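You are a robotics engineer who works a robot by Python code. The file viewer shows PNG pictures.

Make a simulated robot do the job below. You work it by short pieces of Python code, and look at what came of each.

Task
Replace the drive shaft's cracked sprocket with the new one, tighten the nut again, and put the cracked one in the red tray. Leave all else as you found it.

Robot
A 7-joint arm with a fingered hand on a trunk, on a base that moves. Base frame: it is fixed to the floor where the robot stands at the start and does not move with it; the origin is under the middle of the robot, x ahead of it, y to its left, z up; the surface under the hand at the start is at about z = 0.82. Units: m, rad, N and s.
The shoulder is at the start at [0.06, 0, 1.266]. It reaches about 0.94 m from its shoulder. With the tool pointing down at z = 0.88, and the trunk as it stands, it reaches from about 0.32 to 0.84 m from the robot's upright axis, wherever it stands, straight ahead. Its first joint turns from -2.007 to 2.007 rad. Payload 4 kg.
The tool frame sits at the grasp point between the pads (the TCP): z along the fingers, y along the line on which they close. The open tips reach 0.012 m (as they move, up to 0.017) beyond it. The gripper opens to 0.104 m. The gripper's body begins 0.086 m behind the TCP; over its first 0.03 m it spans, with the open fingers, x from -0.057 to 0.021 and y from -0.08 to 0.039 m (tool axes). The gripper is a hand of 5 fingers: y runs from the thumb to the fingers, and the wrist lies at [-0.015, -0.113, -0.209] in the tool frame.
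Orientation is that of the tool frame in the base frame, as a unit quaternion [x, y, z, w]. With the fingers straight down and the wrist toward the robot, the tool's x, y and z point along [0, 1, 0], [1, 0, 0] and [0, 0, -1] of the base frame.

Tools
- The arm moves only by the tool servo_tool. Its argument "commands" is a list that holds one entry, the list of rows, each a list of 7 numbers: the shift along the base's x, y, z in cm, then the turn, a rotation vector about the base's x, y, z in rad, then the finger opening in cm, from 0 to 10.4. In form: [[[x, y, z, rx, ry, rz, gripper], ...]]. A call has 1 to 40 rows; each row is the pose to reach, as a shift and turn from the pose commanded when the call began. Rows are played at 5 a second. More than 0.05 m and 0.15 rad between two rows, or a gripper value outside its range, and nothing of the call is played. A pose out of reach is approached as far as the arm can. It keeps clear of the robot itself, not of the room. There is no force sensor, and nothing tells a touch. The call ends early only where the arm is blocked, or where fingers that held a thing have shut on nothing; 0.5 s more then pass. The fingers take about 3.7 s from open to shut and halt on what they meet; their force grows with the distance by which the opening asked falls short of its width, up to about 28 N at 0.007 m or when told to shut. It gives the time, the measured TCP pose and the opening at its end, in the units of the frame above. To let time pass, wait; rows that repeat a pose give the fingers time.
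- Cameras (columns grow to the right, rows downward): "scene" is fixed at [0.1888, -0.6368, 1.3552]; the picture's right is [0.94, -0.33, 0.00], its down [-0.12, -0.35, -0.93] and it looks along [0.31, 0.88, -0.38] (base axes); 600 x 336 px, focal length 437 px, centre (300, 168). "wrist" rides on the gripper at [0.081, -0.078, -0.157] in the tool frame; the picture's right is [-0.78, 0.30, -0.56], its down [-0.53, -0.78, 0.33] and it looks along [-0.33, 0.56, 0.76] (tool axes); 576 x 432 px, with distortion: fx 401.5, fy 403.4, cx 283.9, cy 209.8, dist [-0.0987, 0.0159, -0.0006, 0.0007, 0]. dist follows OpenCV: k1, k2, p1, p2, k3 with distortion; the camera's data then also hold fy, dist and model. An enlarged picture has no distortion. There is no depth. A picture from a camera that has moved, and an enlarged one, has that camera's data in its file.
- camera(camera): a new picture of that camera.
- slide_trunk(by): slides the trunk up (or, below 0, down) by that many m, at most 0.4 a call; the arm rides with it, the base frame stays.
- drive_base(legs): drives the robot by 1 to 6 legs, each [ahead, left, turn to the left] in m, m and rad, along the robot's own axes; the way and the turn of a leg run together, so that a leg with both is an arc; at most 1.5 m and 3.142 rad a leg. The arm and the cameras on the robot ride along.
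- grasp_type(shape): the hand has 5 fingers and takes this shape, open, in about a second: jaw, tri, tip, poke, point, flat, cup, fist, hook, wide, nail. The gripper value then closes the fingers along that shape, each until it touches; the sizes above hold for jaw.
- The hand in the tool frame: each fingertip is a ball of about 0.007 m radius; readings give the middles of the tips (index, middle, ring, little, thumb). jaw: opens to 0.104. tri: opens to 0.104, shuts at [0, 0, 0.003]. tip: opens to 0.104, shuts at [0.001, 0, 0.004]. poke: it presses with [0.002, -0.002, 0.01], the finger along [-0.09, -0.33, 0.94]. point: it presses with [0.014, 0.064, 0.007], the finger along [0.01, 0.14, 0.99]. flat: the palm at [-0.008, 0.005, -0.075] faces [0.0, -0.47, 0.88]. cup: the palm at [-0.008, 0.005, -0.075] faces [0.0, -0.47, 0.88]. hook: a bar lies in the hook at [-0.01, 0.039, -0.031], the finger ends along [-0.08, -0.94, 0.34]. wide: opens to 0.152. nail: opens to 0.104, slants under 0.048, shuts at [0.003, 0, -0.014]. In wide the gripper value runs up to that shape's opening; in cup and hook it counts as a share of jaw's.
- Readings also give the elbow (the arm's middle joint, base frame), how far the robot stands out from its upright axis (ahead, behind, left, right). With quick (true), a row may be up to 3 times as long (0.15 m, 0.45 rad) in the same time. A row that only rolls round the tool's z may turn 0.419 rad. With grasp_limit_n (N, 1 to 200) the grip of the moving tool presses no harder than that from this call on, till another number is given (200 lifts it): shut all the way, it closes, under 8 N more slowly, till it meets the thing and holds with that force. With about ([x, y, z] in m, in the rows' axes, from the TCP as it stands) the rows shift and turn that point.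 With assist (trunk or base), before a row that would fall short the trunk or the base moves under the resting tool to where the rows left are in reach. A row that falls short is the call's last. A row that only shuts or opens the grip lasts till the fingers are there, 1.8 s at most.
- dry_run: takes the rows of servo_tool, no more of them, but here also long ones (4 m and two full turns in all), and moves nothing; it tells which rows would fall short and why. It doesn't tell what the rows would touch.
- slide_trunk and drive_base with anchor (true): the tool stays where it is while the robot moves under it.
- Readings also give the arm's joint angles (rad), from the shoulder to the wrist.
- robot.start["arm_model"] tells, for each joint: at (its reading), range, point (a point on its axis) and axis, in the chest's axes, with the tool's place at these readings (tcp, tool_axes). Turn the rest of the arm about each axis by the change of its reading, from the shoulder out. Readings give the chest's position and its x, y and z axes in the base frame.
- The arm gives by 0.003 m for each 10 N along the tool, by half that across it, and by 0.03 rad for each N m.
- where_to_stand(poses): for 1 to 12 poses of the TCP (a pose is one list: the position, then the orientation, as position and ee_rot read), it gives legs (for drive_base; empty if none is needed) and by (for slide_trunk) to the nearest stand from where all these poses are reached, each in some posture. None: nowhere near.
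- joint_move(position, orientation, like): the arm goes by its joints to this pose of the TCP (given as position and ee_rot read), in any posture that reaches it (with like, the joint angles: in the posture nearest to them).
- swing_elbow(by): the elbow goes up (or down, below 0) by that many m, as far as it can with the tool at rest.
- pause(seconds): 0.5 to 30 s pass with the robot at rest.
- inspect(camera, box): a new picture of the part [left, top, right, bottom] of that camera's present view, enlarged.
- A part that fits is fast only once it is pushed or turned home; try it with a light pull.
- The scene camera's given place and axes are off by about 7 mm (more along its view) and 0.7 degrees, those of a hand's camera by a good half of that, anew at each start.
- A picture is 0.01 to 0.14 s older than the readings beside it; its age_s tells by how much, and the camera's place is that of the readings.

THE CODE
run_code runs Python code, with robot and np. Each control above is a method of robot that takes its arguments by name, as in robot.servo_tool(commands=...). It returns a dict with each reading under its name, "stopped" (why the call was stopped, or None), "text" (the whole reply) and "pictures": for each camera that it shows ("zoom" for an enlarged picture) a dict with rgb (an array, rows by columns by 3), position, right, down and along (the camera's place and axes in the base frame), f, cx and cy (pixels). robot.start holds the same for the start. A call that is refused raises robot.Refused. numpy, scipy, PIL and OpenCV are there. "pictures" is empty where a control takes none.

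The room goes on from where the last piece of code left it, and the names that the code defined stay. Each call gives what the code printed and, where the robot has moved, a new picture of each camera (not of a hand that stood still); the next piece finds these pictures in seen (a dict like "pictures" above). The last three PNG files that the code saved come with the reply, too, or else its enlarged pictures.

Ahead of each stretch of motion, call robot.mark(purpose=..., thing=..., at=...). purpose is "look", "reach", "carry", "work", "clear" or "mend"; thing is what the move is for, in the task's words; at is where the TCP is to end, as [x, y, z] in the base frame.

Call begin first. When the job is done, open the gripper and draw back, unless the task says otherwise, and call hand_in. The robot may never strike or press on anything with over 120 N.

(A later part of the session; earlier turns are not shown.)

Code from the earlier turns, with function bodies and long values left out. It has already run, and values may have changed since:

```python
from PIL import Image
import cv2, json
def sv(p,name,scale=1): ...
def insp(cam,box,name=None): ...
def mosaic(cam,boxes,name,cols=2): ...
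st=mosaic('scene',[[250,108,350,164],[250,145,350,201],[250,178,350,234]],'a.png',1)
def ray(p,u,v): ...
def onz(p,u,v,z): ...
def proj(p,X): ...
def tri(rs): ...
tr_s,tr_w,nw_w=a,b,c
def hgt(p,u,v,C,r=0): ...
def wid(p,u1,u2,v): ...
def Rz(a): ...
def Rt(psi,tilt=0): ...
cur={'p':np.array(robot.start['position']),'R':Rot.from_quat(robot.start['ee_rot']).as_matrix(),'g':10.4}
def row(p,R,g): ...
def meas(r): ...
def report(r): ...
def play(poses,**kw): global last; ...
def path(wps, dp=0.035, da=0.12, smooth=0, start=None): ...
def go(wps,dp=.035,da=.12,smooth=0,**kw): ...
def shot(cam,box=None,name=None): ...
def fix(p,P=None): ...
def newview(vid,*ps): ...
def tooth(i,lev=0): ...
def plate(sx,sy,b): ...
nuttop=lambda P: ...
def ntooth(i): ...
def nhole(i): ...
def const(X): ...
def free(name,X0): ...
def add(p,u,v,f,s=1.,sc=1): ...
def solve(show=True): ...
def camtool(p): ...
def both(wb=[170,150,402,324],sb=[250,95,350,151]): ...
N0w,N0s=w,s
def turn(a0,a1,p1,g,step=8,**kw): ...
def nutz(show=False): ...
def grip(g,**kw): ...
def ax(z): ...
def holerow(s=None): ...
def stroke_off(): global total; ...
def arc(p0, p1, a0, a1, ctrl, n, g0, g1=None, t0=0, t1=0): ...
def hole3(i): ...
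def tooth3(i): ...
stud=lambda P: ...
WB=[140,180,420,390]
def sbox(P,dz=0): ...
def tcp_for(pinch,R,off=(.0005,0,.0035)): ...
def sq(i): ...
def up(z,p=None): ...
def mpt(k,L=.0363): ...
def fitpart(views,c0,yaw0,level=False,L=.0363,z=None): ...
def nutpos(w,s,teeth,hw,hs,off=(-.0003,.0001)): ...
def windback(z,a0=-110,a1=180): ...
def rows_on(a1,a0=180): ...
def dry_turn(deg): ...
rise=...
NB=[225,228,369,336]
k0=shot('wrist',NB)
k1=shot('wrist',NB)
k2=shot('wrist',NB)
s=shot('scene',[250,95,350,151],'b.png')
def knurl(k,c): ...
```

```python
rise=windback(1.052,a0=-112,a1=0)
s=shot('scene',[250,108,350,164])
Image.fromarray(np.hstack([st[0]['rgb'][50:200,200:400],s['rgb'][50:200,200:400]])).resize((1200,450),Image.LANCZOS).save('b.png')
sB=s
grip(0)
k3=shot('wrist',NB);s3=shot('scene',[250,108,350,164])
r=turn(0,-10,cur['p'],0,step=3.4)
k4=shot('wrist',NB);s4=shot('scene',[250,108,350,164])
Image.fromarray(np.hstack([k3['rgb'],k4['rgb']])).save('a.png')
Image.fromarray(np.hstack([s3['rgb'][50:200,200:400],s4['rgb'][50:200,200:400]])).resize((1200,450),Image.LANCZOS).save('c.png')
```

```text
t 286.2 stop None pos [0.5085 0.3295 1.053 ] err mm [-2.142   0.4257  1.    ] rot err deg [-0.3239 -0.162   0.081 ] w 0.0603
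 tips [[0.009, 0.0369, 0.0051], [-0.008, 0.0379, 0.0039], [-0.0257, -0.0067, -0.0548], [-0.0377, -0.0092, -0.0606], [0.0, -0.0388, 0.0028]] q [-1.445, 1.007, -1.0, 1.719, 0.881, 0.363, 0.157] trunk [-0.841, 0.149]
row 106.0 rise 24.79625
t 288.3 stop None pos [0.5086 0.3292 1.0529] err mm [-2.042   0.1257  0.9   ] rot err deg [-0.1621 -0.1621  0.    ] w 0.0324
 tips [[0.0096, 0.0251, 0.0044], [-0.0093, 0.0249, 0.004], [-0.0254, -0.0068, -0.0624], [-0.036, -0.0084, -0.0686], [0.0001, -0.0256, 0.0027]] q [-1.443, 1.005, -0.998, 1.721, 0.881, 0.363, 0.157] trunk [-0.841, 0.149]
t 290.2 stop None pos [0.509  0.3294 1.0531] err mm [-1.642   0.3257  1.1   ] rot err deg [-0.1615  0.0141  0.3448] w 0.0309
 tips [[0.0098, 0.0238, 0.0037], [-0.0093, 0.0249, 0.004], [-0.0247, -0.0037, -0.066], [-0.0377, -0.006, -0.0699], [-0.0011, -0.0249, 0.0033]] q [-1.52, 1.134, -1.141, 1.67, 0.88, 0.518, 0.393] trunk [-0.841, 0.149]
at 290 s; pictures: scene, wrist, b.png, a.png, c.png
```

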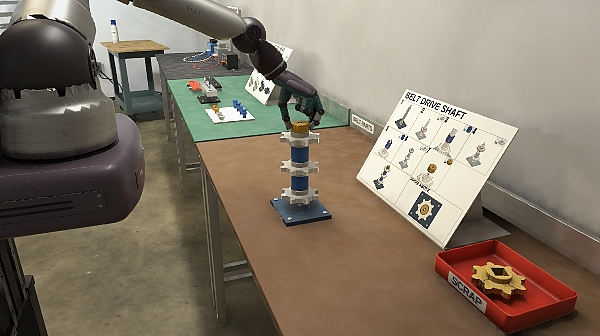

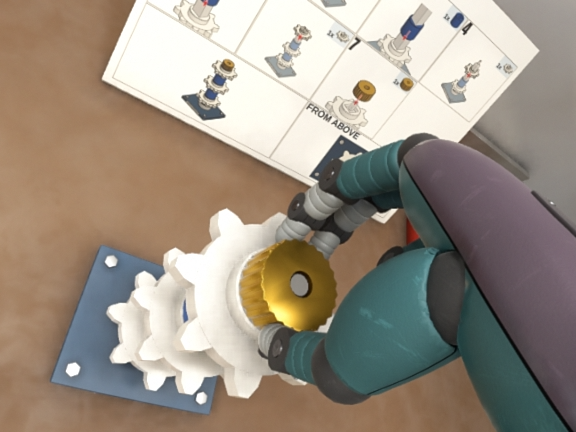

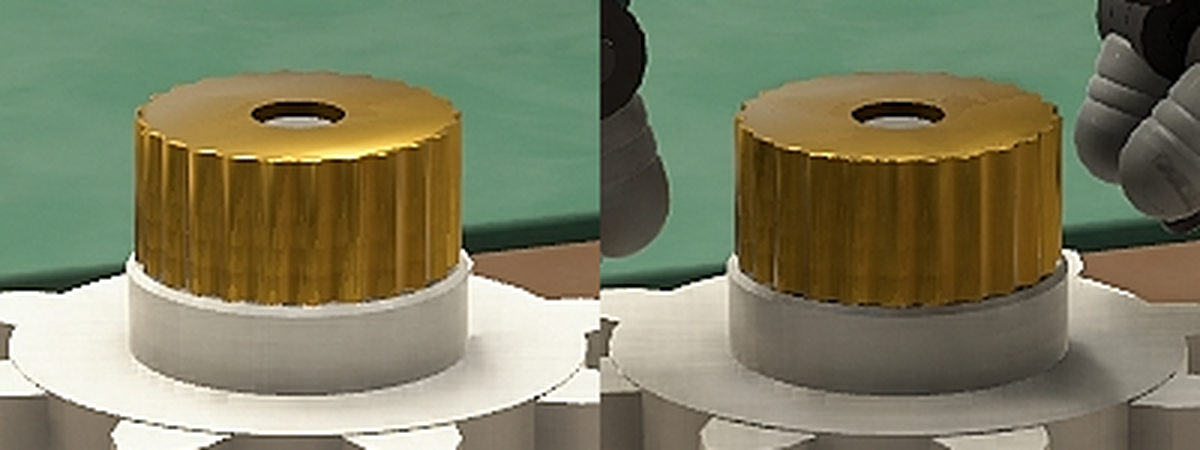

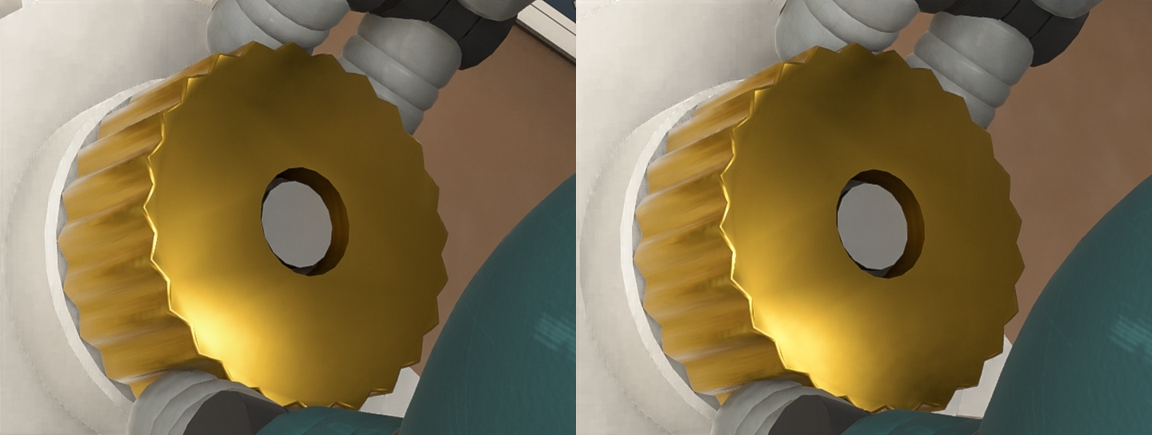

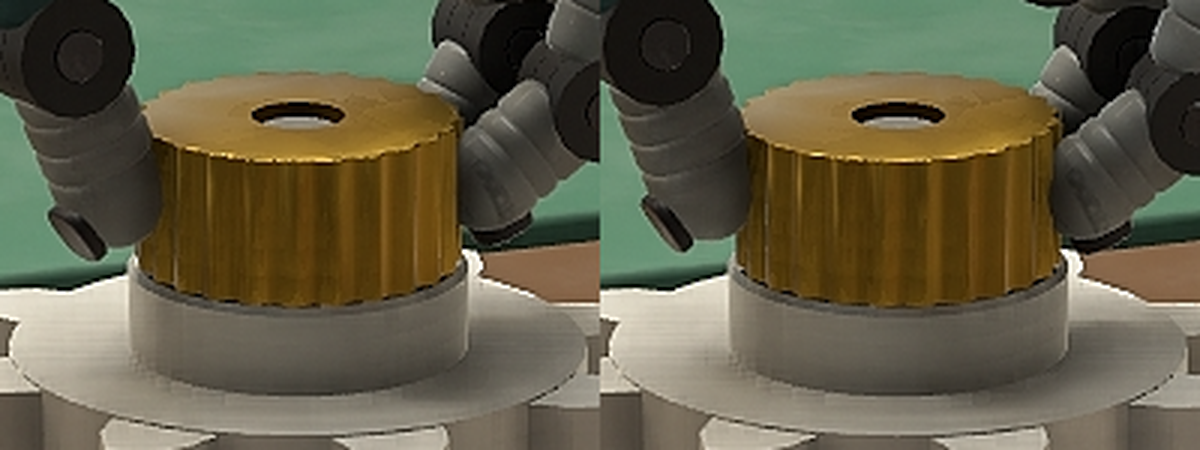

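```python
r=turn(-10,-22,cur['p'],0,step=3)
k5=shot('wrist',NB);s5=shot('scene',[250,108,350,164])
Image.fromarray(np.hstack([k4['rgb'],k5['rgb']])).save('a.png')
Image.fromarray(np.hstack([s4['rgb'][50:200,200:400],s5['rgb'][50:200,200:400]])).resize((1200,450),Image.LANCZOS).save('c.png')
def tipang(k,c,pts):
    q=fix(k);X=onz(q,*c,1.0589);return [round(float(np.degrees(np.arctan2(*(onz(q,u,v,1.0589)-X)[1::-1]))%15),1) for u,v in pts]
print(tipang(k0,(290,223),[(433,222),(436,273)]),tipang(k1,(293,226),[(435,219),(438,270)]),tipang(k2,(294,226),[(435,218),(438,269)]),tipang(k3,(305,221),[(447,231),(447,282)]),tipang(k4,(304,223),[(445,215),(448,266)]))
```

```text
t 291.5 stop None pos [0.5101 0.3299 1.0529] err mm [-0.542   0.8257  0.9   ] rot err deg [ 0.0641 -0.095   0.8105] w 0.0309
 tips [[0.0084, 0.0236, 0.0046], [-0.0093, 0.0249, 0.004], [-0.0247, -0.0037, -0.066], [-0.0377, -0.006, -0.0699], [0.0025, -0.0243, 0.0026]] q [-1.557, 1.251, -1.248, 1.597, 0.84, 0.696, 0.675] trunk [-0.841, 0.149]
[8.8, 7.3] [1.2, 14.6] [9.6, 7.9] [10.4, 8.7] [6.7, 5.1]
at 292 s; pictures: scene, wrist, a.png, c.png
```

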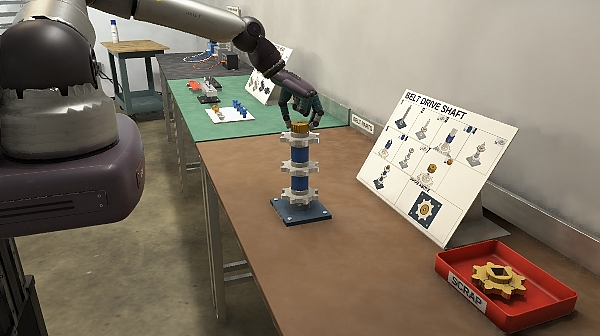

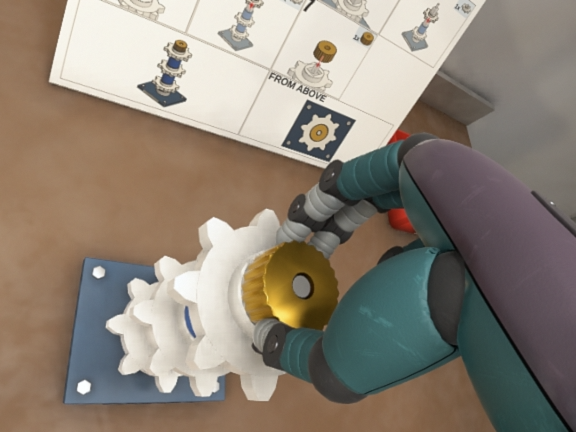

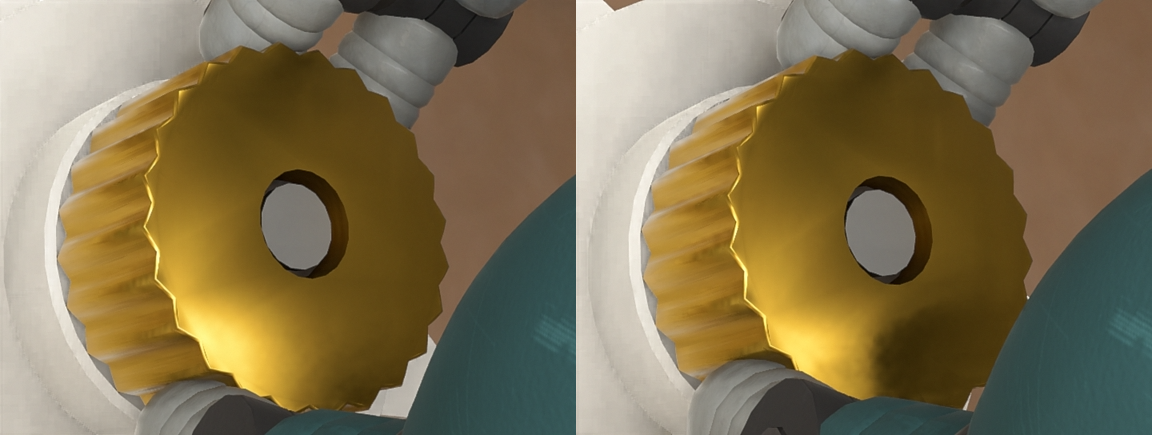

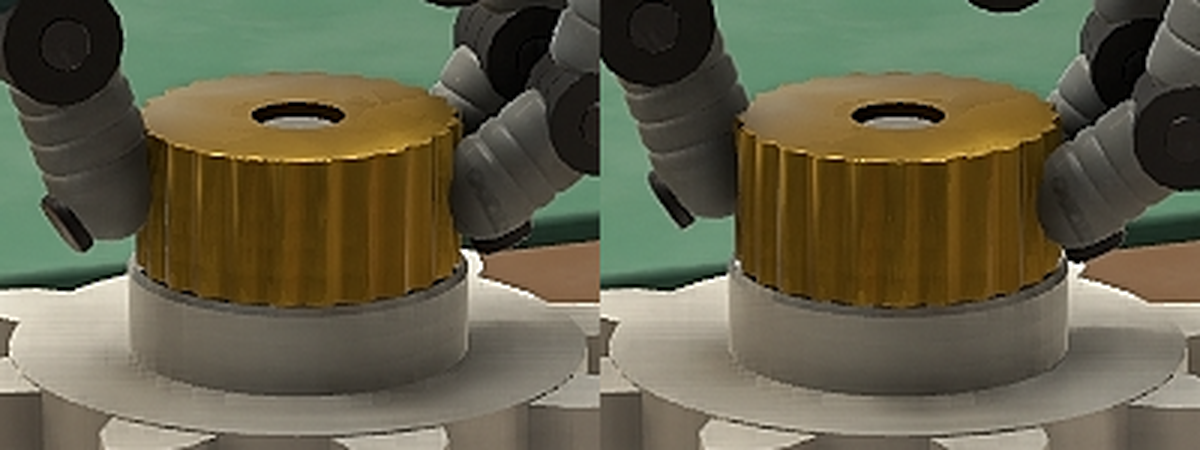

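```python
r=turn(-22,-34,cur['p'],0,step=3)
k6=shot('wrist',NB);s6=shot('scene',[250,108,350,164])
Image.fromarray(np.hstack([k5['rgb'],k6['rgb']])).save('a.png')
Image.fromarray(np.hstack([s5['rgb'][50:200,200:400],s6['rgb'][50:200,200:400]])).resize((1200,450),Image.LANCZOS).save('c.png')
print(tipang(k5,(313,230),[(451,215),(456,266)]))
```

```text
t 292.9 stop None pos [0.5098 0.3323 1.0517] err mm [-0.842   3.2257 -0.3   ] rot err deg [ 0.2216 -0.6608  0.974 ] w 0.0307
 tips [[0.0091, 0.0225, 0.0039], [-0.0079, 0.0266, 0.0042], [-0.0247, -0.0037, -0.066], [-0.0377, -0.006, -0.0699], [-0.0005, -0.0239, 0.0034]] q [-1.559, 1.344, -1.33, 1.511, 0.817, 0.876, 0.918] trunk [-0.841, 0.149]
[12.1, 10.5]
at 293 s; pictures: scene, wrist, a.png, c.png
```

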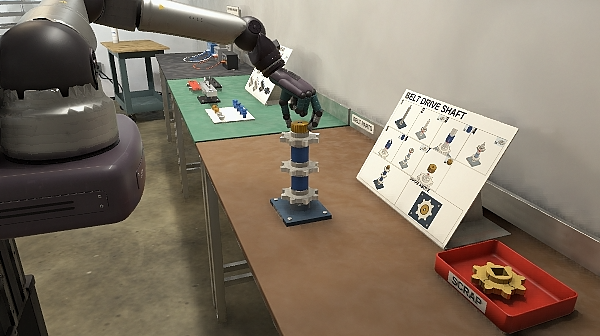

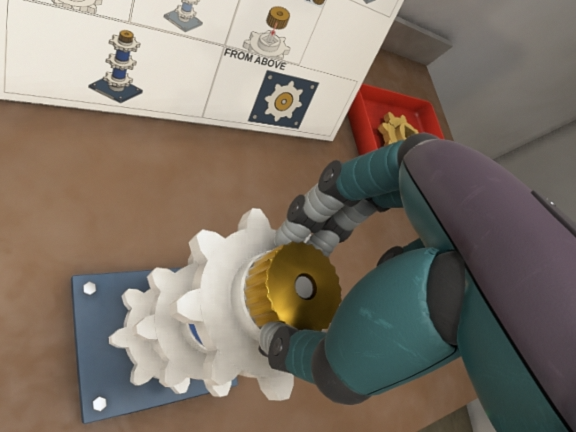

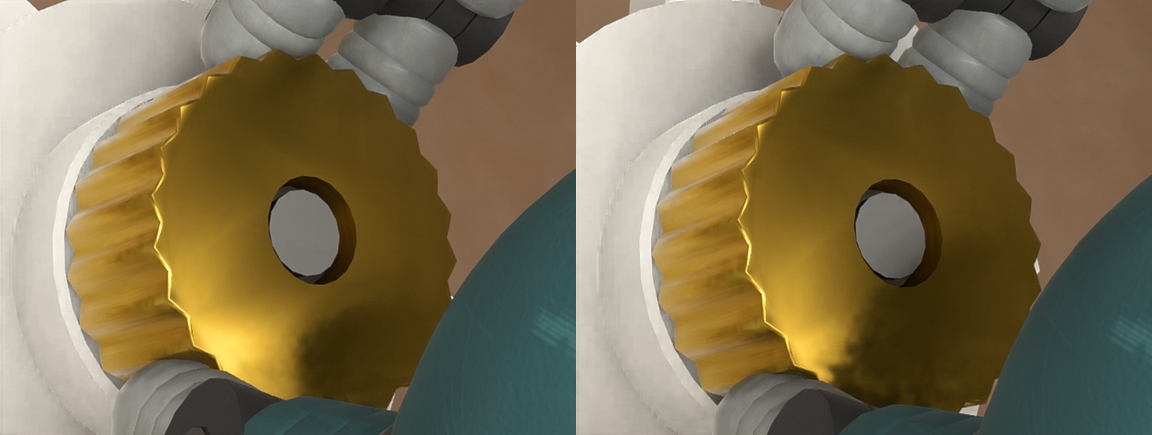

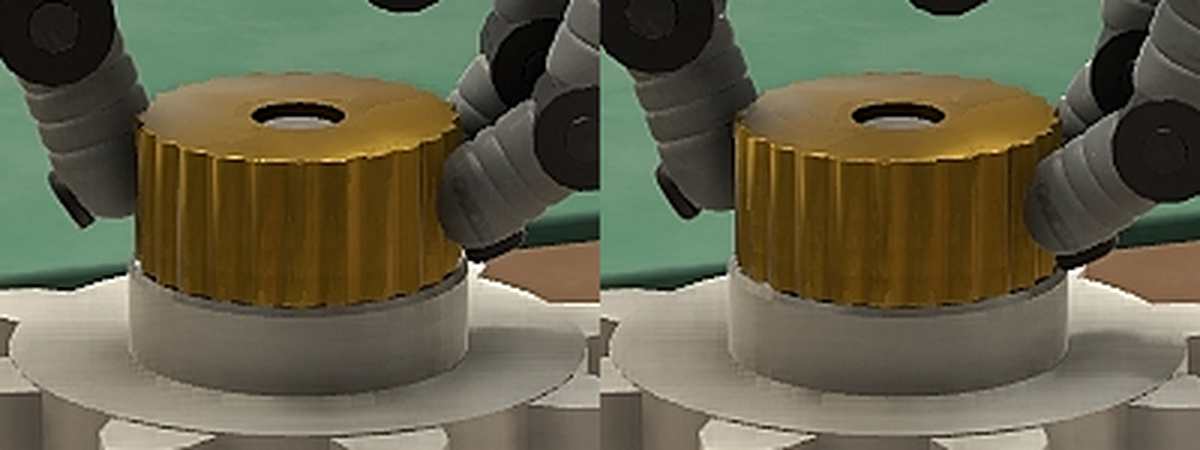

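```python
pe=np.array([.47,.27,1.19])
robot.mark(purpose='clear',thing='nut',at=list(pe))
grip(6.5)
p0=cur['p'].copy()
rows=[(up(1.064),cur['R'],7.0),(up(1.082),cur['R'],7.5)]
rows+=arc(rows[-1][0],pe,-34,-15,[rows[-1][0]+[0,0,.05],pe+[.015,.02,-.02]],6,7.5,10.4)
r=play(rows)
f=[shot('scene',b) for b in ([250,108,350,164],[250,145,350,201],[250,178,350,234])]
Image.fromarray(np.hstack([np.vstack([p['rgb'][:,100:500] for p in st]),np.vstack([p['rgb'][:,100:500] for p in f])])).save('a.png')
Image.fromarray(np.hstack([q['rgb'][50:200,230:370] for q in (st[0],s6,f[0])])).resize((1260,450),Image.LANCZOS).save('b.png')
t=shot('scene',[420,225,590,336]);Image.fromarray(np.hstack([tr_s['rgb'],t['rgb']])).save('c.png')
```

```text
t 294.6 stop None pos [0.5088 0.3283 1.0519] err mm [-1.842  -0.7743 -0.1   ] rot err deg [ 0.0064 -0.2561 -0.2055] w 0.0662
 tips [[0.0095, 0.039, 0.0035], [-0.0096, 0.0398, 0.0036], [-0.0251, -0.0069, -0.0543], [-0.0362, -0.0091, -0.0626], [0.0005, -0.0401, 0.0033]] q [-1.557, 1.347, -1.333, 1.508, 0.813, 0.894, 0.932] trunk [-0.841, 0.149]
t 296.7 stop None pos [0.4679 0.2699 1.191 ] err mm [-2.1 -0.1  1. ] rot err deg [ 0.0486 -0.2517  0.2071] w 0.0993
 tips [[0.0089, 0.059, 0.0033], [-0.0098, 0.0588, 0.0043], [-0.0251, -0.0069, -0.0543], [-0.0362, -0.0091, -0.0626], [0.0004, -0.0592, 0.0029]] q [-1.747, 0.909, -1.489, 1.82, 0.686, 0.74, 0.417] trunk [-0.841, 0.149]
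at 297 s; pictures: scene, wrist, a.png, b.png, c.png
```

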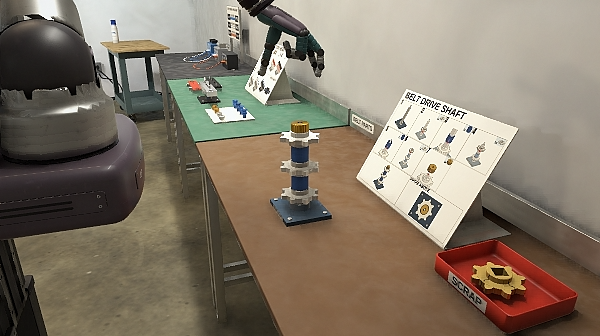

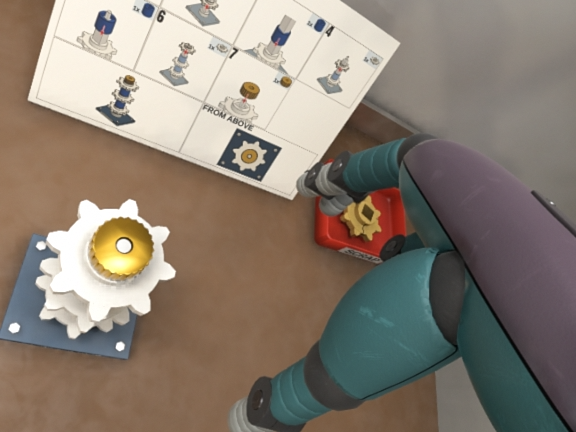

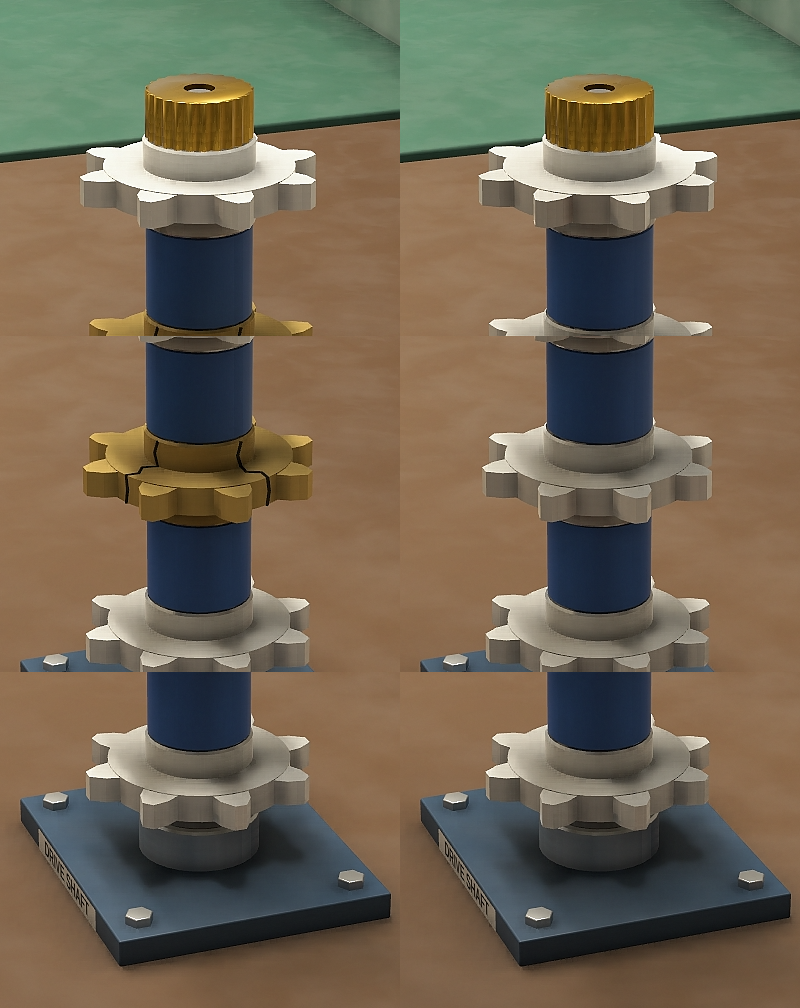

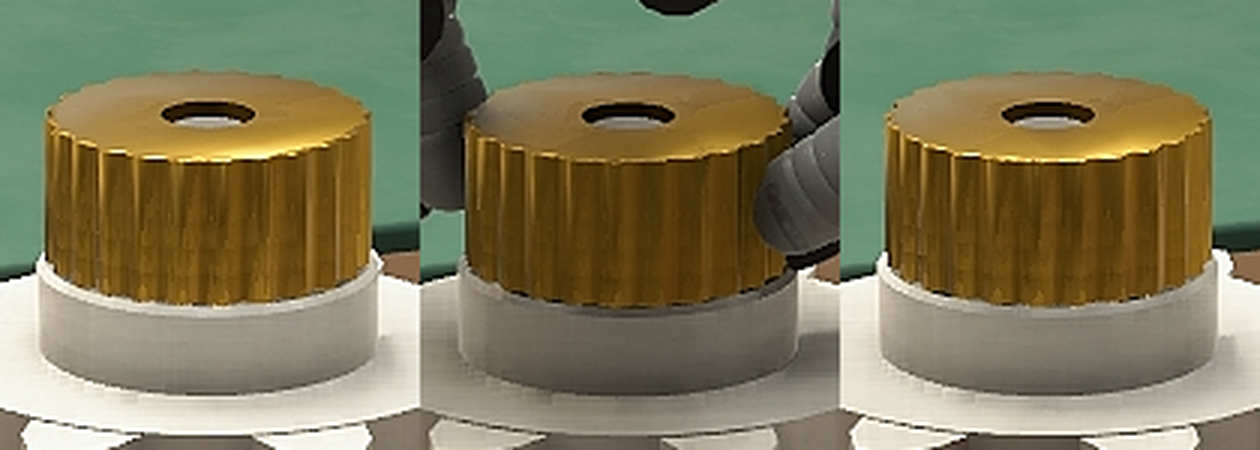

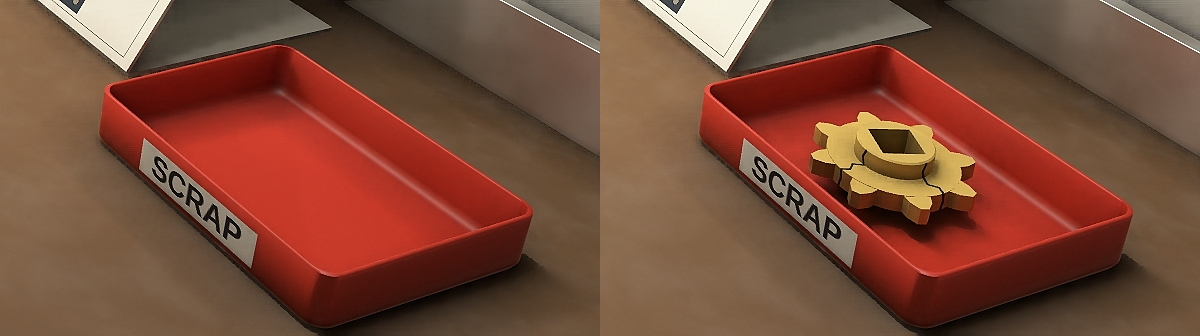

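Request:
hand_in()

```text
Handed in.
```

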